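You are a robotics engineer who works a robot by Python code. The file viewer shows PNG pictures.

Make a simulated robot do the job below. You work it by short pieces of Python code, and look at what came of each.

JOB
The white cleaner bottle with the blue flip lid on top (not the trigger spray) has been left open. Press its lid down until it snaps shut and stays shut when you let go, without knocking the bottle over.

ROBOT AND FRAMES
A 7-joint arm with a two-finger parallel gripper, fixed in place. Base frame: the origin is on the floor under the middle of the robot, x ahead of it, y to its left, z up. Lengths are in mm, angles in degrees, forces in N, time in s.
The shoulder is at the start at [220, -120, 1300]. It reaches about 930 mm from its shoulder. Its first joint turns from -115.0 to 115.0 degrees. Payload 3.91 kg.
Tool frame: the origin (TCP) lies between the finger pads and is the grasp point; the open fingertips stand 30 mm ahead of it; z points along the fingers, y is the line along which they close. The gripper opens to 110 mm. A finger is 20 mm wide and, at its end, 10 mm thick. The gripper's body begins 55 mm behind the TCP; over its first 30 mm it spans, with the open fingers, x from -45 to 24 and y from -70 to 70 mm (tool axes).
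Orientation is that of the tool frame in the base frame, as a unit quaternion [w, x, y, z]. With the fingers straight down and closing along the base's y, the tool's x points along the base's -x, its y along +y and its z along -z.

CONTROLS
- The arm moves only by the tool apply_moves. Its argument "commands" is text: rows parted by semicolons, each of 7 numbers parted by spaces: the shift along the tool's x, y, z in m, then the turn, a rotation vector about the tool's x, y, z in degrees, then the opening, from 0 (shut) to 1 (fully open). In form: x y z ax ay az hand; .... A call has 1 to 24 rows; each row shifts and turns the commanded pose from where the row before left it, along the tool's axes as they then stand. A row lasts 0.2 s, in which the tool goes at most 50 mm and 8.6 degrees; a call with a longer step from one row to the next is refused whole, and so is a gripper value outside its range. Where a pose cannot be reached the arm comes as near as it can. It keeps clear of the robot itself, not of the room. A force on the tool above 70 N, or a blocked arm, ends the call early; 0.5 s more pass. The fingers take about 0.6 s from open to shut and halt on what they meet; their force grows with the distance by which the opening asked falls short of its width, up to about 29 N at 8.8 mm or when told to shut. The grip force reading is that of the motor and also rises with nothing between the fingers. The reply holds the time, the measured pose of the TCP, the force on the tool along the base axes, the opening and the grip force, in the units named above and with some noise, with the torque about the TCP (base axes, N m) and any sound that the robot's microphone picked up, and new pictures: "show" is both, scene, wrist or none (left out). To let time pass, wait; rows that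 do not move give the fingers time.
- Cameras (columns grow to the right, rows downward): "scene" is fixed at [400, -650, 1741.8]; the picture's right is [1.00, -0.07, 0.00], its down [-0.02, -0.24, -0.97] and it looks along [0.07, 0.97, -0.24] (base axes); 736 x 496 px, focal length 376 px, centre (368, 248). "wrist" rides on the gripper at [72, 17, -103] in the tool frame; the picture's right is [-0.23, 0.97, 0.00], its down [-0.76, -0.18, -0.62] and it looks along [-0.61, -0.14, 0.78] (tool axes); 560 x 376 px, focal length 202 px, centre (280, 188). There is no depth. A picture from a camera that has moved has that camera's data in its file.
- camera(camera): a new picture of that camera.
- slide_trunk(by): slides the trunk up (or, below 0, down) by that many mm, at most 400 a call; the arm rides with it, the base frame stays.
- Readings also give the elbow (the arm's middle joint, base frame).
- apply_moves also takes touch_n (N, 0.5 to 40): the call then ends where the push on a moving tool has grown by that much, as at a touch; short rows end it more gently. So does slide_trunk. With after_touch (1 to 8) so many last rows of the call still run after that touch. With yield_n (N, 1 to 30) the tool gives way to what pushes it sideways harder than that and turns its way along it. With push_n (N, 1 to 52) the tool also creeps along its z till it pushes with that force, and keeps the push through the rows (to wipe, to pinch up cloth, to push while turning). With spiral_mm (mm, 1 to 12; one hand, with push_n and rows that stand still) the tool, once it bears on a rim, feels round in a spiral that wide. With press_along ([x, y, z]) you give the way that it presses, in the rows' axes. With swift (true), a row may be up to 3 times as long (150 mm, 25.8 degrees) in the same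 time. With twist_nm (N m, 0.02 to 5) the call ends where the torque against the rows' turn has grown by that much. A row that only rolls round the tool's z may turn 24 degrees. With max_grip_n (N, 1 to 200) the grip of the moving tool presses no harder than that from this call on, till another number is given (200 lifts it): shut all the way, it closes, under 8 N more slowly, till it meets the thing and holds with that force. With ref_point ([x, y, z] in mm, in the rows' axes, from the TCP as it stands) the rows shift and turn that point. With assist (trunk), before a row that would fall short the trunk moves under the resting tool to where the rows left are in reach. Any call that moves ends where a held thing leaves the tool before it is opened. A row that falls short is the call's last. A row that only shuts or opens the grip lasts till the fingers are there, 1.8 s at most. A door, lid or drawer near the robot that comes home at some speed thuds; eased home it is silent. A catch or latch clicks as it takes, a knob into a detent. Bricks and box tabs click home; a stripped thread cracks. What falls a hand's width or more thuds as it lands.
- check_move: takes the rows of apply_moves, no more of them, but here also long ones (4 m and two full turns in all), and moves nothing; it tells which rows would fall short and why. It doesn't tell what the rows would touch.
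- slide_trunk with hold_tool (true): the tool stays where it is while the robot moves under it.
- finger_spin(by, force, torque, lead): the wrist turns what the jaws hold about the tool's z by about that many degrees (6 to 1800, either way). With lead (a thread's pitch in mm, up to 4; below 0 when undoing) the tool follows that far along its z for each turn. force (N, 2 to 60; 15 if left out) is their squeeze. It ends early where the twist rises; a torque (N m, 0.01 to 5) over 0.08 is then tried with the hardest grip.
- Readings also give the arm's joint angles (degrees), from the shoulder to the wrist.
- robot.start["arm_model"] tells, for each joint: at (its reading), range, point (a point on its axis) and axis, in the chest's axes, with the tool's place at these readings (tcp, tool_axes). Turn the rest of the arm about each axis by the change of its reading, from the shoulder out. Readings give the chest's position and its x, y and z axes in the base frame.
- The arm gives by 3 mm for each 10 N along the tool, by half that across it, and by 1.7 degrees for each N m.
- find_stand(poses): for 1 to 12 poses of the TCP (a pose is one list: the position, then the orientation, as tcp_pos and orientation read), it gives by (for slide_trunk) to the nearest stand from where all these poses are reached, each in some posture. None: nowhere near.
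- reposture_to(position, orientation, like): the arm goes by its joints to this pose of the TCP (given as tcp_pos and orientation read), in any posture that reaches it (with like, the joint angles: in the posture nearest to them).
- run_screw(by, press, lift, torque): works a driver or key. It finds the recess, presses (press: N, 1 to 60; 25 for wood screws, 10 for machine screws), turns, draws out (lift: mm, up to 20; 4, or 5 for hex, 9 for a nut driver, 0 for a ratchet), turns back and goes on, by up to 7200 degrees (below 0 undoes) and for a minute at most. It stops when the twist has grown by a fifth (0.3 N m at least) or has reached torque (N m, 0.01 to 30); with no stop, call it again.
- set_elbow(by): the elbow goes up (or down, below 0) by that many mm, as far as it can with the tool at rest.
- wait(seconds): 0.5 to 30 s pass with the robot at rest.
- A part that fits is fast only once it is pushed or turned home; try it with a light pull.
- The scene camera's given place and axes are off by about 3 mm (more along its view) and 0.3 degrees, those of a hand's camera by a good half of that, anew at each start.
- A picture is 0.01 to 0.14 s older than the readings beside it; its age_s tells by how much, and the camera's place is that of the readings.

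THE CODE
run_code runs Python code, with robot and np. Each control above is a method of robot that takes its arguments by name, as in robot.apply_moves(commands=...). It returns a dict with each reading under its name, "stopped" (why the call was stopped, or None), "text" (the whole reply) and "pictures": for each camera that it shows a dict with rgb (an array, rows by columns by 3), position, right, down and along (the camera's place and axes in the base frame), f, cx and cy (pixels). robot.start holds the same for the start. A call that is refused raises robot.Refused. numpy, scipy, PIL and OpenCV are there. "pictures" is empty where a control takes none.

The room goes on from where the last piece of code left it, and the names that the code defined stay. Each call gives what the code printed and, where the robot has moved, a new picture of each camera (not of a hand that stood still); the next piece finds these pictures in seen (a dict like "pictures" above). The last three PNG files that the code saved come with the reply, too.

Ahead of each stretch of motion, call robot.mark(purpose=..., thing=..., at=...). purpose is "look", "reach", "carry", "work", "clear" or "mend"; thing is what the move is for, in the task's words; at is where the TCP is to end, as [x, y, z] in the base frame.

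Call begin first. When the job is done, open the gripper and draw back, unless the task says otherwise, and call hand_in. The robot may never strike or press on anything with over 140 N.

Request:
begin()

```text
The code runs in /workdir/runs/start0.
time: 0.0
tcp_pos: [647.0, -167.3, 1487.7]
orientation: [0.0, 0.0, 1.0, 0.0]
contact_force: [0.2, -0.6, -0.5]
wrist_torque: [-0.01, -0.01, 0.01]
width: 110.1
grasp_force: 0.0
joint angles: [15.3, 7.7, 10.3, 85.2, -1.4, 87.2, -5.0]
elbow: [305.4, -135.9, 1673.5]
trunk travel left (down, up): [-875.0, 115.0]
chest position: [222.1, -1.2, 1299.8]
chest axes: [[1.0, 0.0002, -0.0008], [-0.0002, 1.0, 0.0006], [0.0008, -0.0006, 1.0]]
at 0 s; pictures: scene, wrist
```

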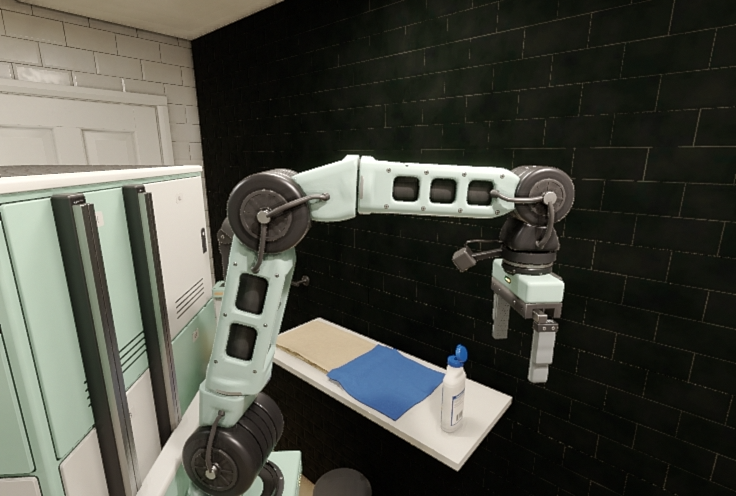

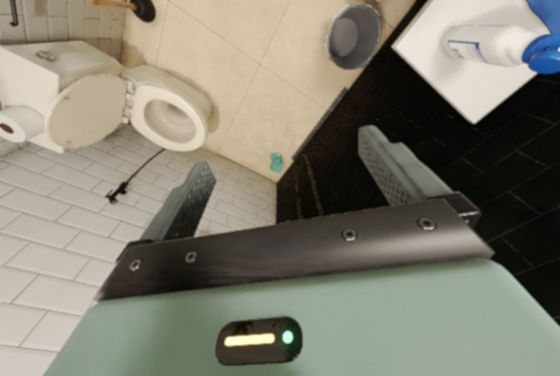

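```python
from PIL import Image
import cv2
S=robot.start
print(S.keys())
for k,p in S['pictures'].items():
    print(k,{a:b for a,b in p.items() if a!='rgb'})
print(S['arm_model'])
def crop(p,box,s,name):
    im=Image.fromarray(p['rgb']).crop(box); im=im.resize((im.width*s,im.height*s),Image.BICUBIC); im.save(name)
crop(S['pictures']['scene'],(410,330,510,450),8,'a.png')
crop(S['pictures']['wrist'],(420,0,560,130),7,'b.png')
```

```text
dict_keys(['stopped', 'text', 'time', 'tcp_pos', 'orientation', 'contact_force', 'wrist_torque', 'width', 'grasp_force', 'joint angles', 'elbow', 'trunk travel left (down, up)', 'chest position', 'chest axes', 'pictures', 'arm_model'])
scene {'position': array([ 400. , -650. , 1741.8]), 'right': array([ 0.9976, -0.0687,  0.    ]), 'down': array([-0.0163, -0.2364, -0.9715]), 'along': array([ 0.0667,  0.9692, -0.237 ]), 'f': 375.6, 'cx': 368.0, 'cy': 248.0, 'age_s': 0.057}
wrist {'position': array([ 573.7, -149.9, 1591.8]), 'right': array([2.260e-01, 9.742e-01, 4.000e-04]), 'down': array([ 0.7621, -0.177 ,  0.6228]), 'along': array([ 0.6067, -0.1404, -0.7824]), 'f': 201.9, 'cx': 280.0, 'cy': 188.0, 'age_s': 0.045}
{'at': [15.3, 7.65, 10.33, 85.25, -1.36, 87.22, -4.99], 'range': [[-112.0, 112.0], [-18.0, 155.0], [-147.0, 147.0], [2.0, 147.0], [-164.0, 164.0], [-115.0, 115.0], [-172.0, 172.0]], 'point': [[-1.0, -119.3, -99.5], [-1.1, -119.3, 0.5], [13.5, -123.2, 113.9], [85.2, -135.7, 373.8], [194.7, -146.1, 406.6], [423.6, -166.2, 395.6], [423.7, -166.2, 325.6]], 'axis': [[0.0008, -0.0006, -1.0], [0.2639, 0.9646, -0.0003], [0.1277, -0.0346, 0.9912], [0.0882, 0.9958, 0.0234], [0.9951, -0.087, -0.0476], [0.087, 0.9962, -0.0004], [0.0009, -0.0004, -1.0]], 'slides': [False, False, False, False, False, False, False], 'tcp': [423.8, -166.2, 190.6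], 'tool_axes': [[-1.0, 0.0001, -0.0009], [0.0001, 1.0, -0.0004], [0.0009, -0.0004, -1.0]]}
at 0 s; pictures: a.png, b.png
```

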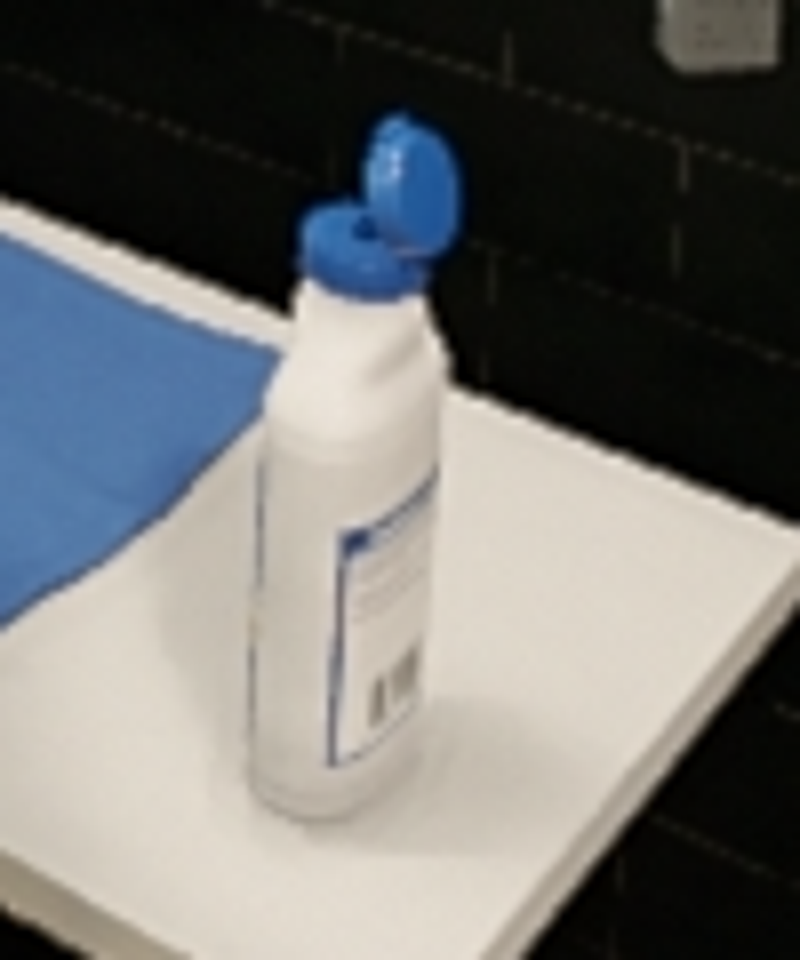

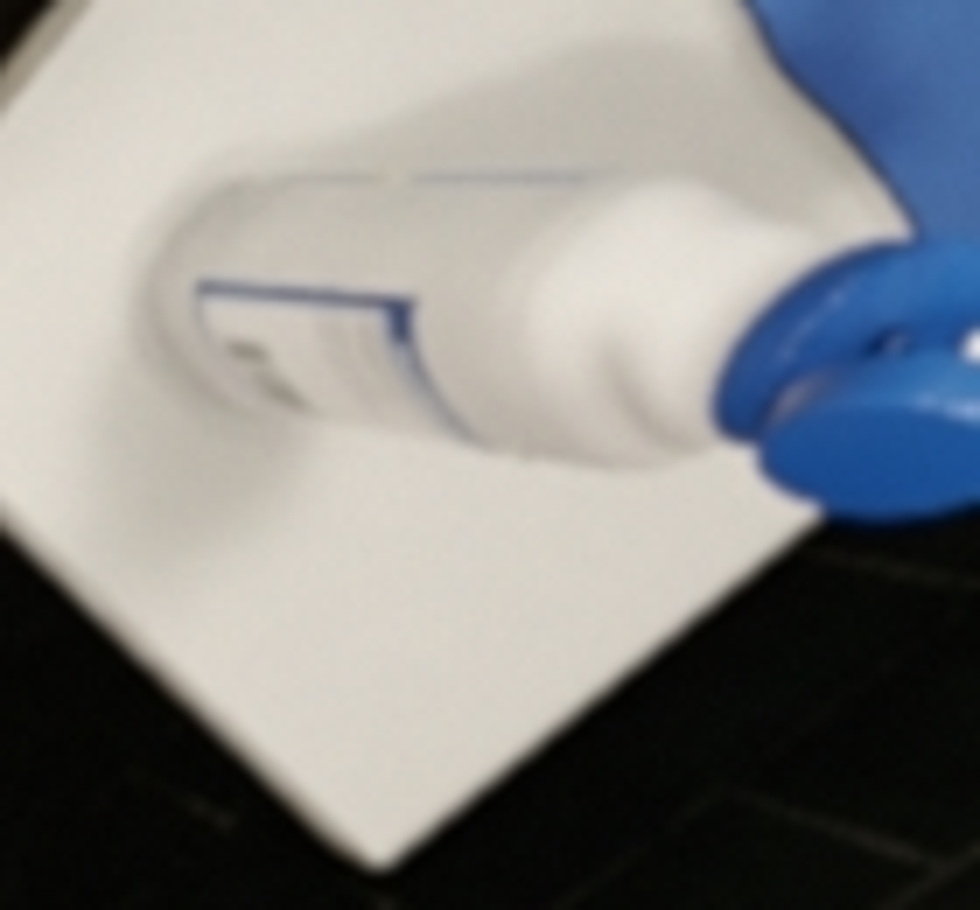

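```python
def ray(p,u,v):
    d=p['along']+p['right']*(u-p['cx'])/p['f']+p['down']*(v-p['cy'])/p['f']
    return np.array(p['position'],float),d/np.linalg.norm(d)
def tri(*obs):
    A=np.zeros((3,3));b=np.zeros(3);R=[ray(*o) for o in obs]
    for o,d in R:
        M=np.eye(3)-np.outer(d,d);A+=M;b+=M@o
    x=np.linalg.solve(A,b)
    return x.round(1),[round(float(np.linalg.norm(np.cross(x-o,d))),1) for o,d in R]
def proj(p,X):
    d=np.array(X,float)-p['position'];z=d@p['along']
    return np.stack([p['cx']+p['f']*(d@p['right'])/z,p['cy']+p['f']*(d@p['down'])/z],-1)
def onz(p,u,v,z):
    o,d=ray(p,u,v);return o+d*(z-o[2])/d[2]
s0=S['pictures']['scene'];w0=S['pictures']['wrist']
print('back corner',tri((s0,512,397.5),(w0,474.3,124.5)))
print('front corner',tri((s0,459.5,464.5),(w0,391.5,47)))
print('spout',tri((s0,455.5,358.8),(w0,547.5,49)))
print('lid centre',tri((s0,463,353.5),(w0,548,66)))
print('label corner top',tri((s0,452.5,396.5),(w0,479,43)))
print('label corner bot',tri((s0,451.3,425.8),(w0,448.5,40.7)))
fs=[robot.camera(camera='scene')['pictures']['scene'] for i in range(8)]
m=np.mean([f['rgb'] for f in fs],0)
s0m=dict(s0);s0m['rgb']=m.astype(np.uint8)
crop(s0m,(435,338,480,383),20,'a.png')
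crop(s0m,(260,300,560,496),4,'b.png')
```

```text
back corner (array([936.1, 378.4, 986.1]), [0.3, 0.3])
front corner (array([ 671.3,   96.6, 1013.8]), [3.2, 3.2])
spout (array([ 697.3,  251.8, 1208.2]), [3.0, 3.0])
lid centre (array([ 717. ,  248.8, 1224.6]), [2.0, 2.0])
label corner top (array([ 684. ,  213.8, 1118.7]), [1.8, 1.8])
label corner bot (array([ 685.6,  216.2, 1025.8]), [2.5, 2.5])
at 0 s; pictures: a.png, b.png
```

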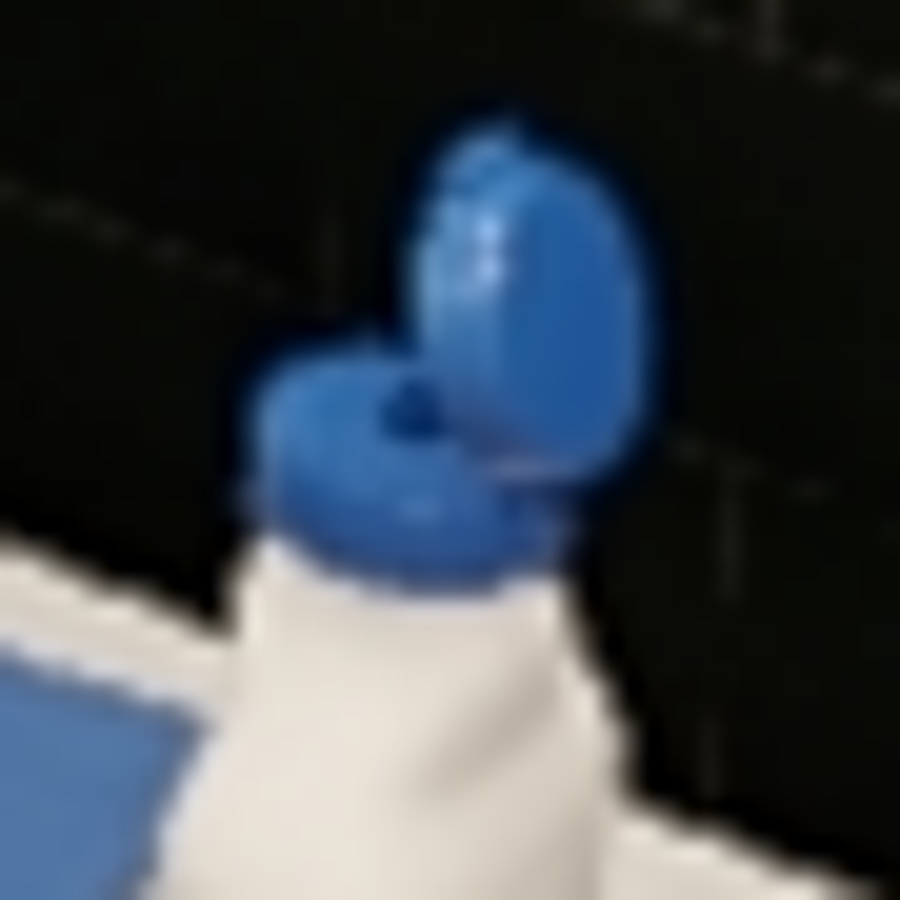

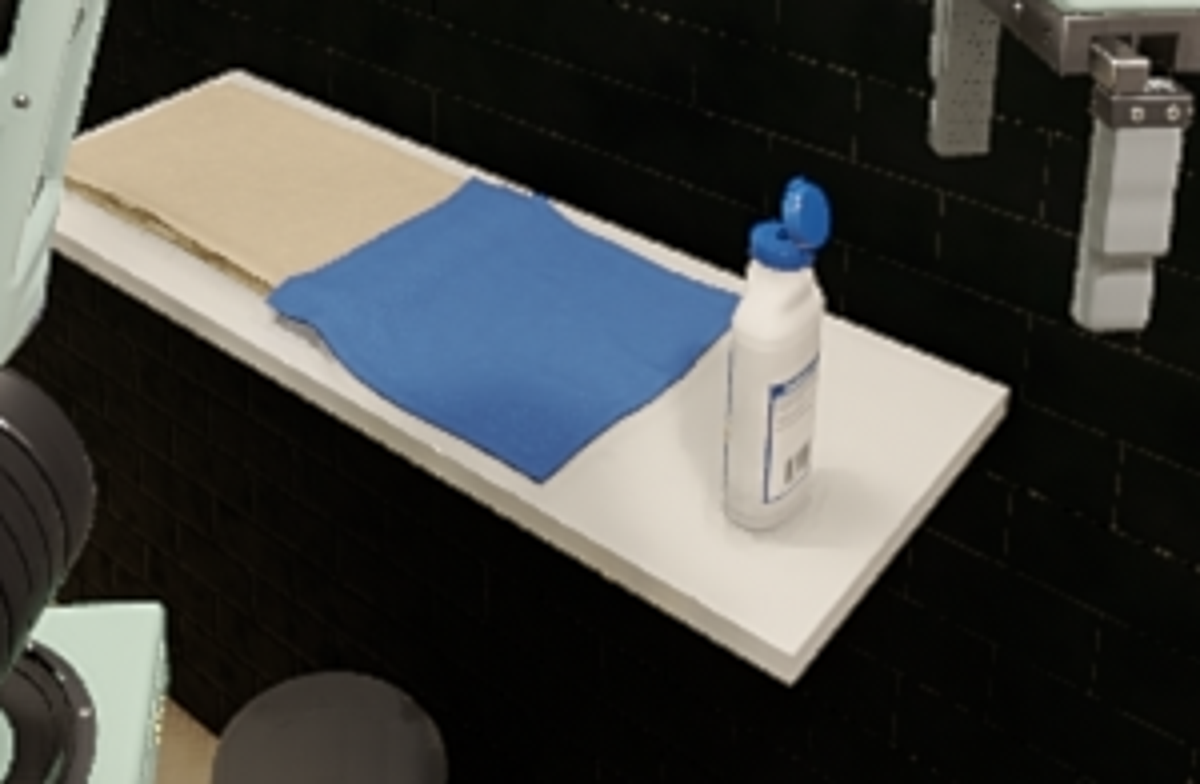

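```python
fw=[robot.camera(camera='wrist')['pictures']['wrist'] for i in range(8)]
w0m=dict(fw[-1]);w0m['rgb']=np.mean([f['rgb'] for f in fw],0).astype(np.uint8)
print(w0m['position'],w0m['along'])
crop(w0m,(370,0,560,140),6,'a.png')
crop(w0m,(510,20,560,90),14,'b.png')
for z in (986,1000,1014):
    print(z,[onz(s0,u,v,z).round() for u,v in [(458.3,463.8),(512.2,397),(319.3,317.3),(274,357)]])
    print('  w',[onz(w0,u,v,z).round() for u,v in [(391.5,47),(474.3,124.5)]])
print(S['text'])
```

```text
[ 573.7 -149.9 1591.8] [ 0.6067 -0.1404 -0.7824]
986 [array([682., 126., 986.]), array([938., 381., 986.]), array([ 281., 1047.,  986.]), array([127., 687., 986.])]
  w [array([673., 110., 986.]), array([936., 378., 986.])]
1000 [array([ 677.,  112., 1000.]), array([ 928.,  362., 1000.]), array([ 283., 1015., 1000.]), array([ 132.,  662., 1000.])]
  w [array([ 671.,  104., 1000.]), array([ 927.,  366., 1000.])]
1014 [array([ 672.,   98., 1014.]), array([ 918.,  343., 1014.]), array([ 285.,  984., 1014.]), array([ 137.,  637., 1014.])]
  w [array([ 668.,   98., 1014.]), array([ 919.,  354., 1014.])]
time: 0.0
tcp_pos: [647.0, -167.3, 1487.7]
orientation: [0.0, 0.0, 1.0, 0.0]
contact_force: [0.2, -0.6, -0.5]
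wrist_torque: [-0.01, -0.01, 0.01]
width: 110.1
grasp_force: 0.0
joint angles: [15.3, 7.7, 10.3, 85.2, -1.4, 87.2, -5.0]
elbow: [305.4, -135.9, 1673.5]
trunk travel left (down, up): [-875.0, 115.0]
chest position: [222.1, -1.2, 1299.8]
chest axes: [[1.0, 0.0002, -0.0008], [-0.0002, 1.0, 0.0006], [0.0008, -0.0006, 1.0]]
at 0 s; pictures: a.png, b.png
```

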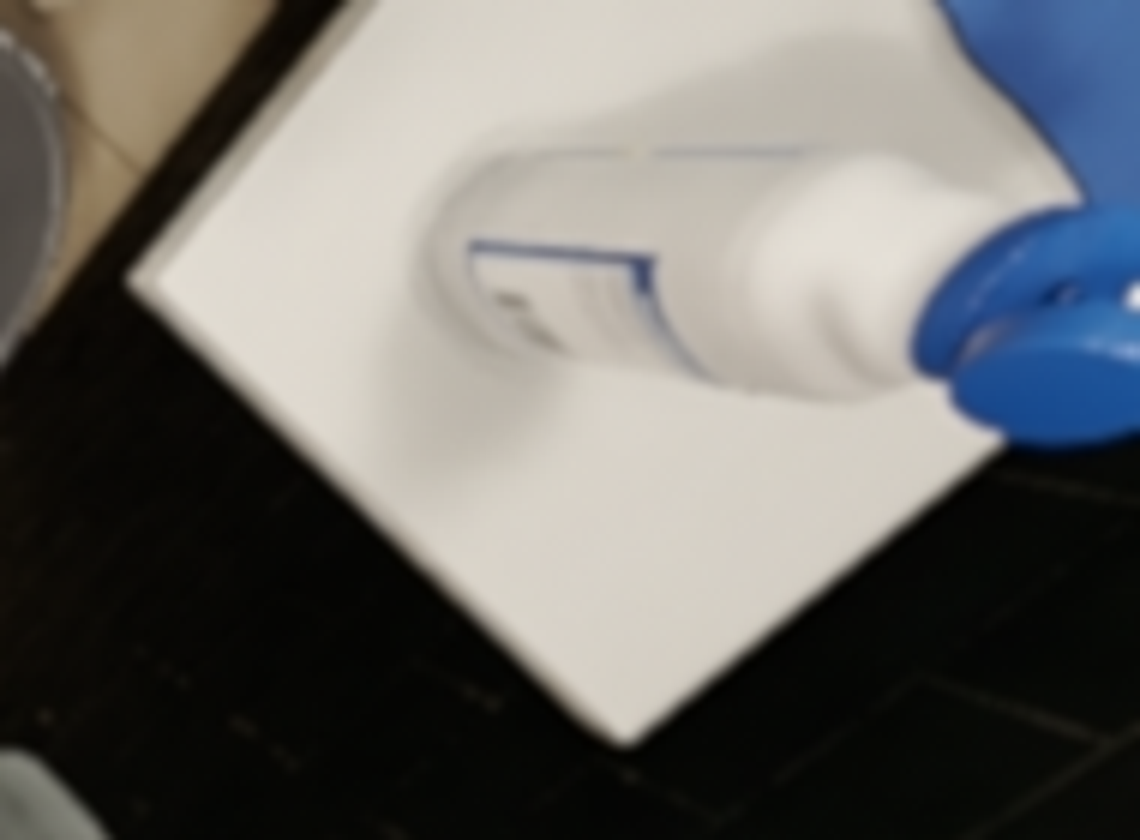

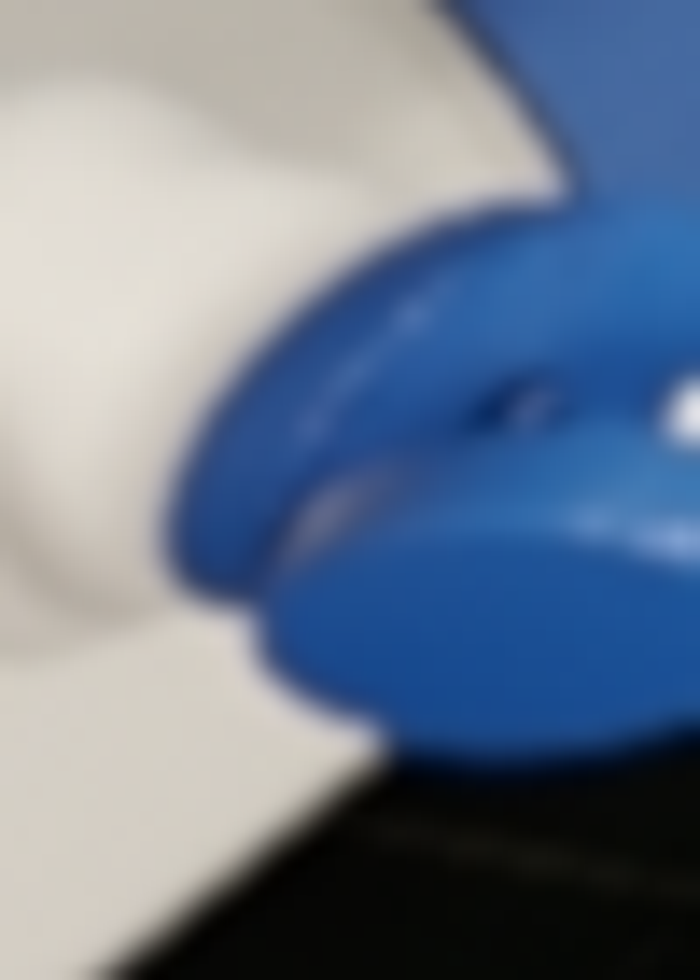

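```python
from scipy.spatial.transform import Rotation as Rot, Slerp
def q2R(q): return Rot.from_quat([q[1],q[2],q[3],q[0]])
def down(yaw): return Rot.from_euler('z',yaw,degrees=True)*q2R([0,0,1,0])
def rows_from(p,R,poses,hands):
    out=[]
    for (p1,R1),h in zip(poses,hands):
        d=R.inv().apply(np.array(p1)-p)/1000; a=(R.inv()*R1).as_rotvec(degrees=True)
        out.append(' '.join(f'{x:.5f}' for x in d)+' '+' '.join(f'{x:.3f}' for x in a)+f' {h:.3f}')
        p=np.array(p1,float);R=R1
    return '; '.join(out)
def ease(n):
    t=np.arange(1,n+1)/n; return 0.5-0.5*np.cos(np.pi*t)
def line(p,R,p1,R1,n):
    sl=Slerp([0,1],Rot.concatenate([R,R1]))
    return [(p+(np.array(p1)-p)*s,sl(min(1,s))) for s in ease(n)]
p=np.array(S['tcp_pos']);R=q2R(S['orientation'])
goal=np.array([745,212,1320.]);Rg=down(40)
n=15
cmd=rows_from(p,R,line(p,R,goal,Rg,n),np.clip(1-np.arange(1,n+1)/10,0,1))
c=robot.check_move(commands=cmd);print(c['text'])
```

```text
every row is in reach
at 0 s; pictures: scene, wrist
```

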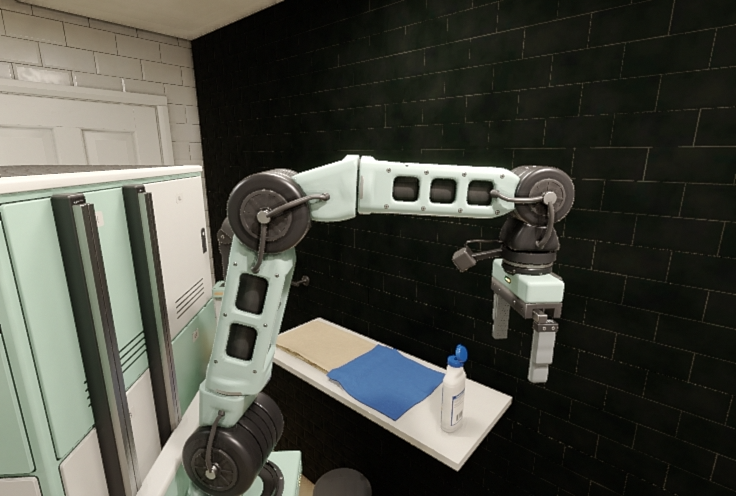

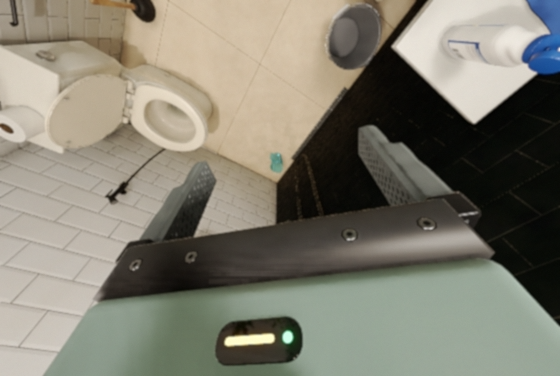

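```python
robot.mark(purpose='reach',thing='blue flip lid of the white cleaner bottle',at=goal.tolist())
r=robot.apply_moves(commands=cmd);print(r['text'])
def avg(cam,n=6):
    fs=[robot.camera(camera=cam)['pictures'][cam] for i in range(n)]
    m=dict(fs[-1]);m['rgb']=np.mean([f['rgb'] for f in fs],0).astype(np.uint8);return m
w1=avg('wrist');s1=avg('scene')
uv=proj(w1,[700,250,1205]);print(uv,w1['position'])
u,v=uv.astype(int)
crop(w1,(u-70,v-60,u+70,v+70),7,'a.png')
```

```text
time: 4.2
tcp_pos: [742.8, 213.0, 1323.2]
orientation: [-0.001, -0.339, 0.941, 0.0]
contact_force: [0.4, 0.5, 0.1]
wrist_torque: [-0.02, 0.02, -0.01]
width: 0.0
grasp_force: 22.6
joint angles: [-20.9, 42.7, 23.1, 61.0, -15.7, 79.0, 1.6]
elbow: [479.5, -4.6, 1555.4]
joints allow a turn about the tool's z of: [190.0, -190.0]
trunk travel left (down, up): [-875.0, 115.0]
chest position: [221.0, 0.8, 1298.7]
chest axes: [[1.0, 0.0, -0.0011], [0.0, 1.0, 0.0001], [0.0011, -0.0001, 1.0]]
[331.90922746  93.25126593] [ 676.8  179.1 1426.3]
at 4 s; pictures: scene, wrist, a.png
```

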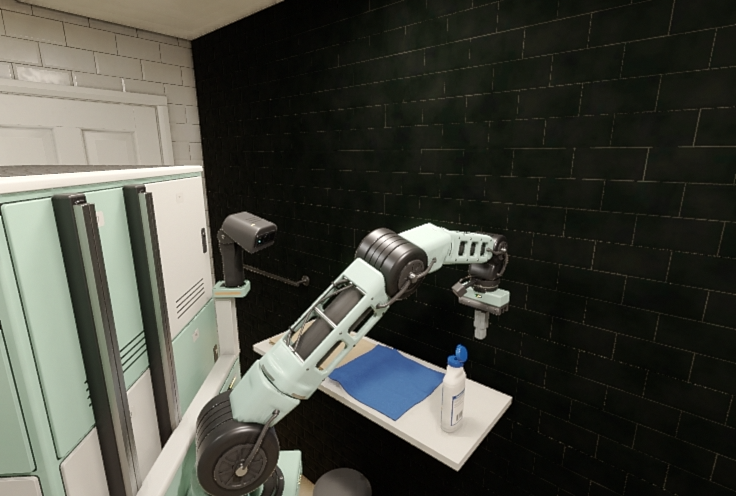

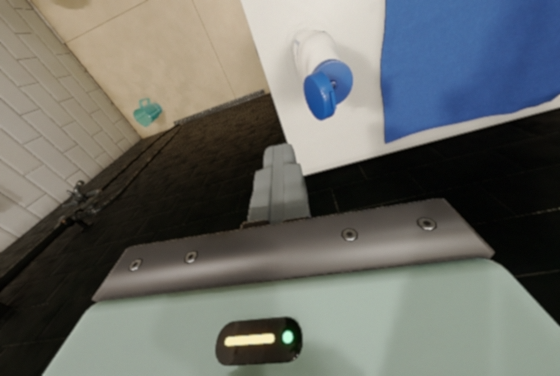

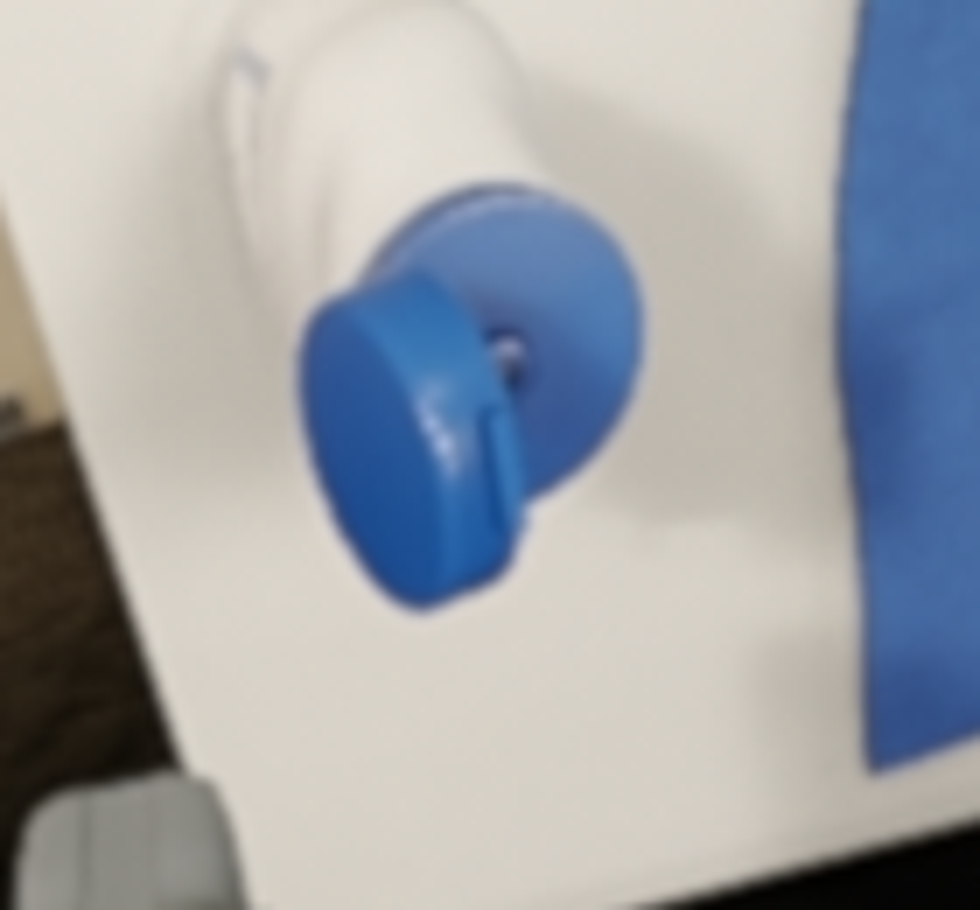

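```python
print(u,v)
def bluemask(p,box,s=8):
    im=np.array(Image.fromarray(p['rgb']).crop(box).resize(((box[2]-box[0])*s,(box[3]-box[1])*s),Image.BICUBIC)).astype(float)
    return im
crop(w1,(295,50,365,125),13,'a.png')
crop(s1,(435,300,505,380),12,'b.png')
print('spout',tri((s0,455.5,358.3),(w1,261+508/7,33+352/7)), tri((w0,547.5,49),(w1,261+508/7,33+352/7)))
print('tab',tri((s0,435+495/20,338+125/20),(w1,261+508/7,33+470/7)))
print('cloth corner',tri((s0,445,373.5),(w1,261+872/7,33+772/7)))
print('tip proj scene',proj(s1,np.array(r['tcp_pos'])-[0,0,30]),'wrist',proj(w1,np.array(r['tcp_pos'])-[0,0,30]))
```

```text
331 93
spout (array([ 693.8,  241.8, 1215.5]), [3.0, 3.0]) (array([ 690.9,  241.7, 1219.2]), [0.2, 0.2])
tab (array([ 700.8,  235.6, 1259.8]), [3.1, 3.1])
cloth corner (array([ 746.6,  477.7, 1017.7]), [4.4, 4.4])
tip proj scene [477.96041271 335.99272543] wrist [280.858367   154.68859996]
at 4 s; pictures: a.png, b.png
```

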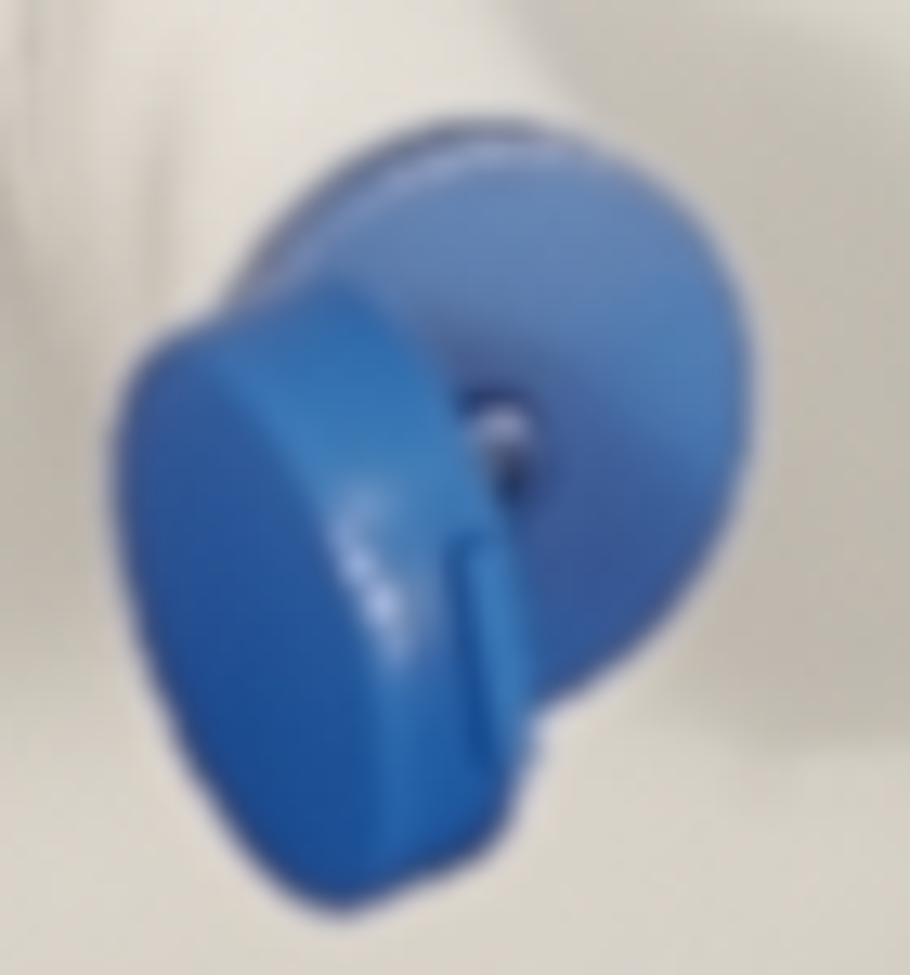

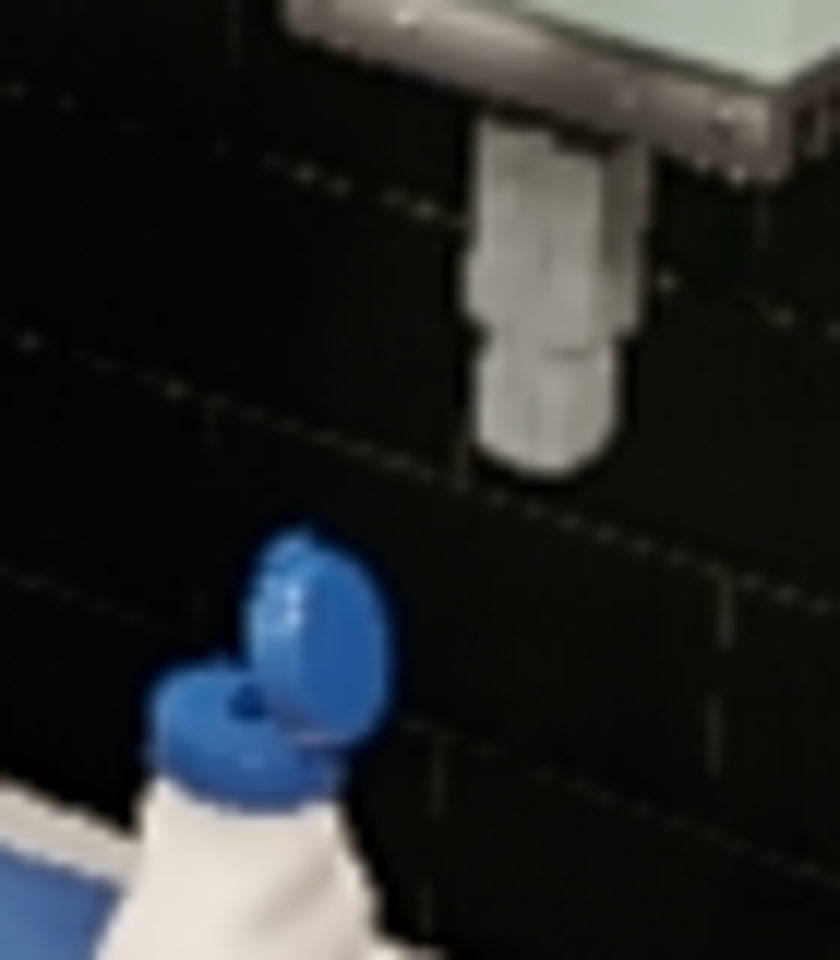

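```python
from scipy.optimize import least_squares
def model(P,th=None):
    cx,cy,zt,Rr,hb,t,psi,th0=P[:8]
    if th is None: th=th0
    f=np.array([np.cos(np.radians(psi)),np.sin(np.radians(psi)),0]);s=np.array([-f[1],f[0],0]);z=np.array([0,0,1.])
    C=np.array([cx,cy,zt]);a=np.linspace(0,2*np.pi,90,endpoint=False)[:,None]
    ring=Rr*(np.cos(a)*f+np.sin(a)*s)
    base=np.vstack([C+ring,C+ring-hb*z])
    H=C-f*(Rr+P[8]);e=f*np.cos(np.radians(th))+z*np.sin(np.radians(th));nn=-f*np.sin(np.radians(th))+z*np.cos(np.radians(th))
    L=H+e*(Rr+P[8]);rg=(np.cos(a)*e+np.sin(a)*s)
    lid=np.vstack([L+Rr*rg,L+Rr*rg+(t-1.2)*nn,L+(Rr-1.2)*rg+t*nn])
    return dict(base=base,lid=lid,top=C+ring,face=L+(Rr-0.6)*rg+(t-0.4)*nn,under=L+Rr*rg,H=H,C=C,f=f,s=s,e=e,n=nn)
def sd(pts2,obs):
    h=cv2.convexHull((pts2*100).astype(np.float32))
    return np.array([cv2.pointPolygonTest(h,(float(o[0]*100),float(o[1]*100)),True)/100 for o in obs])
W1=lambda L:np.array(L)/13+[295,50]
SC=lambda L:np.array(L)/20+[435,338]
W0=lambda L:np.array(L)/14+[510,20]
obs=[('w1','base',W1([(228,295),(280,215),(370,145),(480,115),(580,138),(680,200),(735,290),(754,390),(735,520),(680,610),(600,680),(550,708)])),
('w1','top',W1([(330,205),(420,158),(500,143)])),
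('w1','lid',W1([(200,318),(140,360),(112,460),(125,600),(170,730),(240,850),(300,905),(340,917),(420,890),(490,855),(400,320),(450,400),(340,275)])),
('w1','face',W1([(215,365),(290,460),(345,570),(380,700),(380,820)])),
('s','base',SC([(252,420),(275,375),(340,352),(255,500),(320,565),(430,595),(520,580),(565,530)])),
('s','lid',SC([(412,270),(430,190),(600,185),(645,270),(652,370),(630,450),(580,482),(420,370),(460,440)])),
('s','face',SC([(500,300),(515,400),(515,200)])),
('w0','base',W0([(160,540),(190,430),(280,310),(400,230),(520,200),(200,597)])),
('w0','lid',W0([(252,630),(300,705),(400,755),(500,770),(620,755)])),
('w0','face',W0([(350,555),(480,530),(620,550)])),
]
cams={'w1':w1,'s':s0,'w0':w0}
def res(P):
    M=model(P);out=[]
    off={'w1':np.zeros(2),'s':P[9:11],'w0':P[11:13]}
    for c,k,o in obs:
        out+=list(sd(proj(cams[c],M[k])+off[c],o)*(1 if c!='s' else 1.5))
    out+=list((P[9:11]-[2.3,1.2])/0.7*0.5)+list(P[11:13]/2*0.5)+[P[8]/2*0.5]
    return np.array(out)
P0=np.array([692,242,1212,22,14,12,135,80,0,2,1,0,0.])
fit=least_squares(res,P0,diff_step=None,x_scale=1,jac=lambda P:np.stack([(res(P+np.eye(13)[i]*0.05)-res(P-np.eye(13)[i]*0.05))/0.1 for i in range(13)],1),loss='soft_l1',f_scale=0.5)
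P=fit.x;print(P.round(1),np.std(fit.fun).round(2))
def overlay(p,box,s,pts,name,off=(0,0)):
    im=np.array(Image.fromarray(p['rgb']).crop(box).resize(((box[2]-box[0])*s,(box[3]-box[1])*s),Image.BICUBIC))
    for X in pts:
        for q in (proj(p,X)+off-box[:2])*s: cv2.circle(im,(int(q[0]),int(q[1])),1,(255,0,0),-1)
    Image.fromarray(im).save(name)
M=model(P)
overlay(w1,(295,50,365,125),12,[M['base'],M['lid']],'a.png')
overlay(s0m,(435,338,480,383),18,[M['base'],M['lid']],'b.png',P[9:11])
print(M['H'],M['f'])
```

```text
[ 6.9290e+02  2.4350e+02  1.2137e+03  1.9700e+01  1.6300e+01  1.0900e+01
  1.3600e+02  6.9000e+01 -1.0000e+00  2.0000e+00  1.0000e-01  2.6000e+00
  7.0000e-01] 0.6
[ 706.35482712  230.54805669 1213.74288504] [-0.71988921  0.69408899  0.        ]
at 4 s; pictures: a.png, b.png
```

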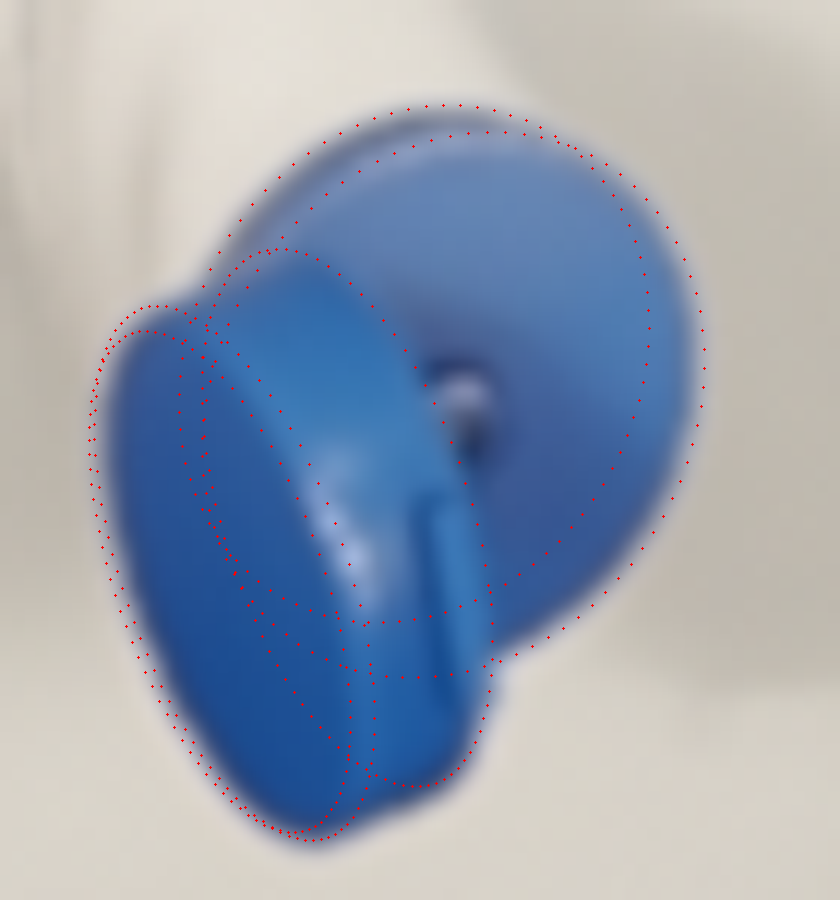

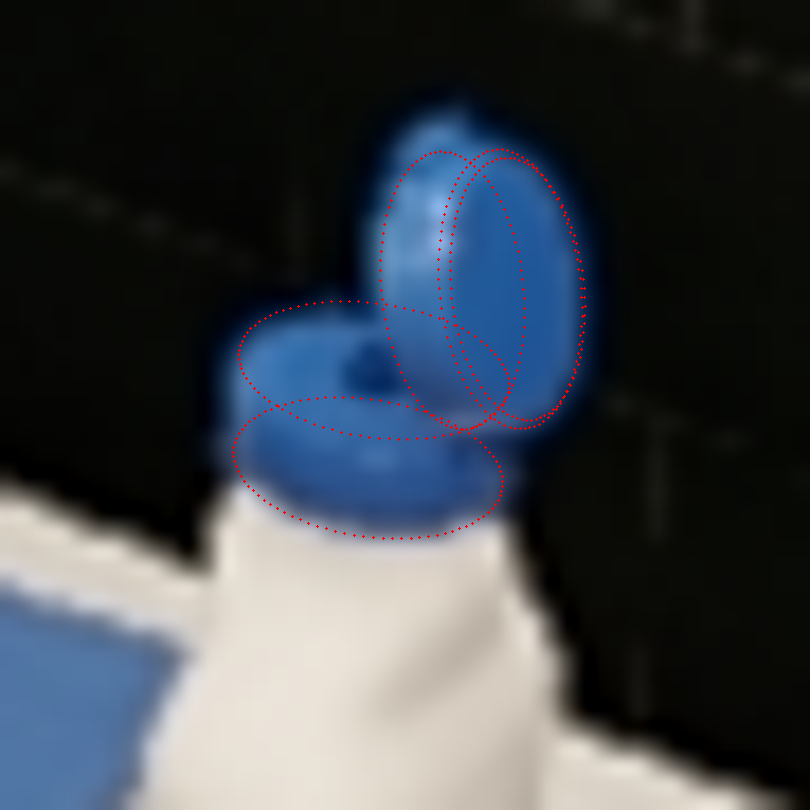

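```python
np.set_printoptions(suppress=True)
def model2(P,th=None):
    Q=P.copy();Q[2]+=P[13];Q[3]+=P[14]
    A=model(P,th);B=model(Q,th)
    B['base']=A['base'];B['top']=A['top'];return B
obs2=obs+[('s','lid',SC([(455,148),(550,158)]))]
def res2(P):
    M=model2(P);out=[]
    off={'w1':np.zeros(2),'s':P[9:11],'w0':P[11:13]}
    for c,k,o in obs2:
        out+=list(sd(proj(cams[c],M[k])+off[c],o)*(1 if c!='s' else 1.5))
    out+=list((P[9:11]-[2.3,1.0])/0.7*0.5)+list(P[11:13]/2*0.5)+[P[8]/2*0.5,P[14]]
    return np.array(out)
N=15
fit=least_squares(res2,np.r_[P,0,0],jac=lambda P:np.stack([(res2(P+np.eye(N)[i]*0.05)-res2(P-np.eye(N)[i]*0.05))/0.1 for i in range(N)],1),loss='soft_l1',f_scale=0.5)
P2=fit.x;print(P2.round(1),np.std(fit.fun).round(2))
M=model2(P2)
overlay(w1,(295,50,365,125),12,[M['base'],M['lid']],'a.png')
overlay(s0m,(435,338,480,383),18,[M['base'],M['lid']],'b.png',P2[9:11])
a=np.linspace(0,2*np.pi,120)[:,None]
foot=[np.array([P2[0],P2[1],z])+27*np.cos(a)*M['f']+42*np.sin(a)*M['s'] for z in (1003,1150)]
overlay(s0m,(425,335,485,445),9,foot,'c.png',P2[9:11])
print(M['H'],M['f'],M['lid'][:,2].max())
```

```text
[ 693.3  244.1 1209.9   20.2   13.2   11.2  135.1   71.3   -3.1    1.9
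   -0.2    2.9    0.7    5.9   -0.2] 0.43
[ 705.17976925  232.2415346  1215.82026382] [-0.70872204  0.70548782  0.        ] 1253.777705942633
at 4 s; pictures: a.png, b.png, c.png
```

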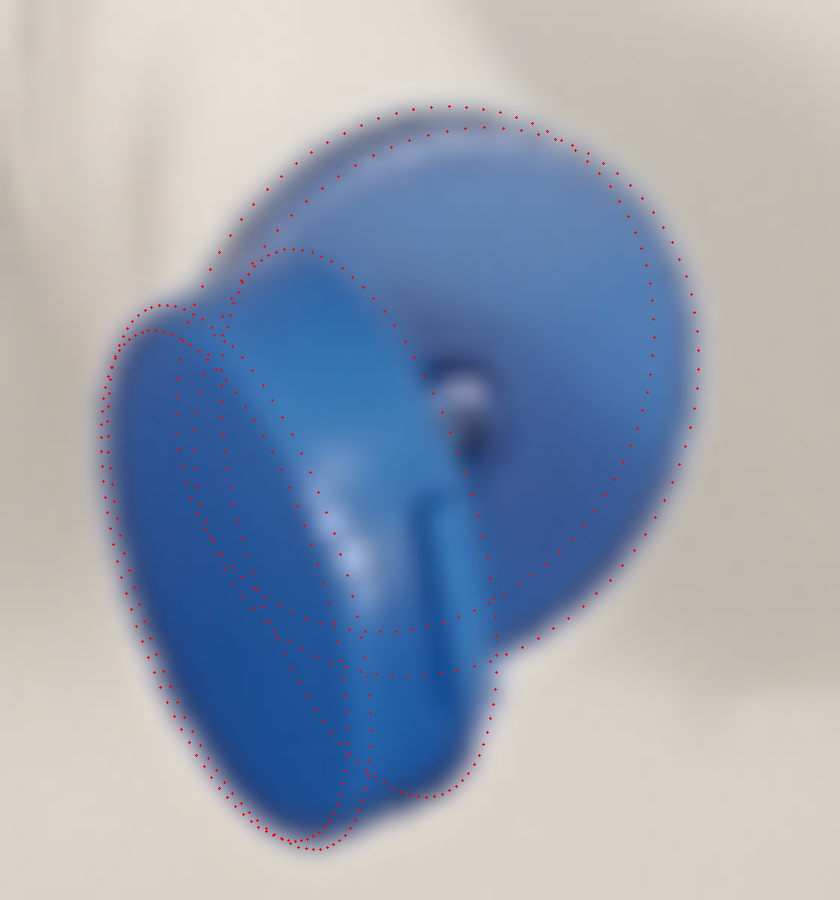

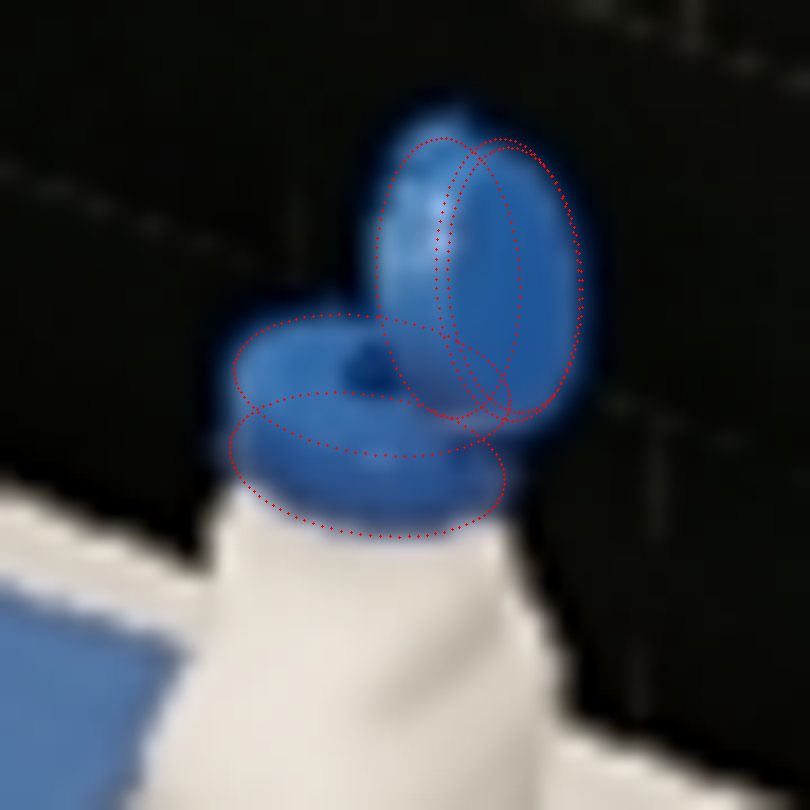

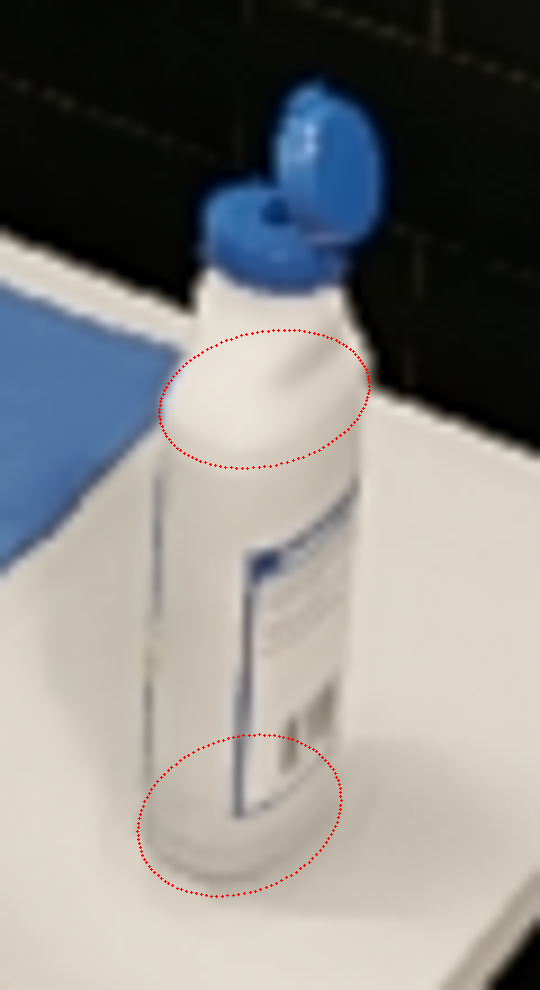

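```python
C=np.array([693.2,243.8,0]);f=np.array([-np.sqrt(.5),np.sqrt(.5),0]);sv=np.array([-f[1],f[0],0])
def tcp_at(a,z): return C+f*(a-10)+np.array([0,0,z+30])   # a,z: leading lower edge of the shut fingertips
def state(r):
    p=np.array(r['tcp_pos']);return p,q2R(r['orientation'])
def rel(r):
    p=np.array(r['tcp_pos']);return 'edge a=%.1f side=%.1f z=%.1f'%((p-C)@f+10,(p-C)@sv,p[2]-30)
p,R=state(r);Rg=down(45)
goal=tcp_at(-29,1248.5);print(goal)
n=6
poses=[]
for (pp,RR),t in zip(line(p,R,goal,Rg,n),ease(n)):
    poses.append((pp,RR))
robot.mark(purpose='reach',thing='blue flip lid of the white cleaner bottle',at=goal.tolist())
r=robot.apply_moves(commands=rows_from(p,R,poses,[0]*n));print(r['text'],rel(r))
w2=avg('wrist');s2=avg('scene')
M=model2(P2)
def tipbox(r):
    p,R=state(r);return p+R.apply([[x,y,z] for x in(-10,10) for y in (-10,10) for z in np.linspace(10,30,8)])
overlay(w2,(250,70,370,190),8,[M['base'],M['lid'],tipbox(r)],'a.png')
overlay(s2,(435,320,495,380),14,[tipbox(r)],'b.png',P2[9:11])
```

```text
[ 720.77716447  216.22283553 1278.5       ]
time: 5.8
tcp_pos: [720.3, 214.8, 1277.2]
orientation: [0.0, -0.384, 0.923, -0.001]
contact_force: [0.2, -0.3, -0.5]
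wrist_torque: [-0.01, 0.02, -0.01]
width: 0.0
grasp_force: 22.5
joint angles: [-20.4, 41.4, 23.9, 71.7, -16.7, 70.2, -0.6]
elbow: [476.4, -9.4, 1561.6]
joints allow a turn about the tool's z of: [210.0, -190.0]
trunk travel left (down, up): [-875.0, 115.0]
chest position: [221.0, 0.8, 1298.7]
chest axes: [[1.0, 0.0, -0.0011], [0.0, 1.0, 0.0001], [0.0011, -0.0001, 1.0]] edge a=-29.7 side=1.3 z=1247.2
at 6 s; pictures: scene, wrist, a.png, b.png
```

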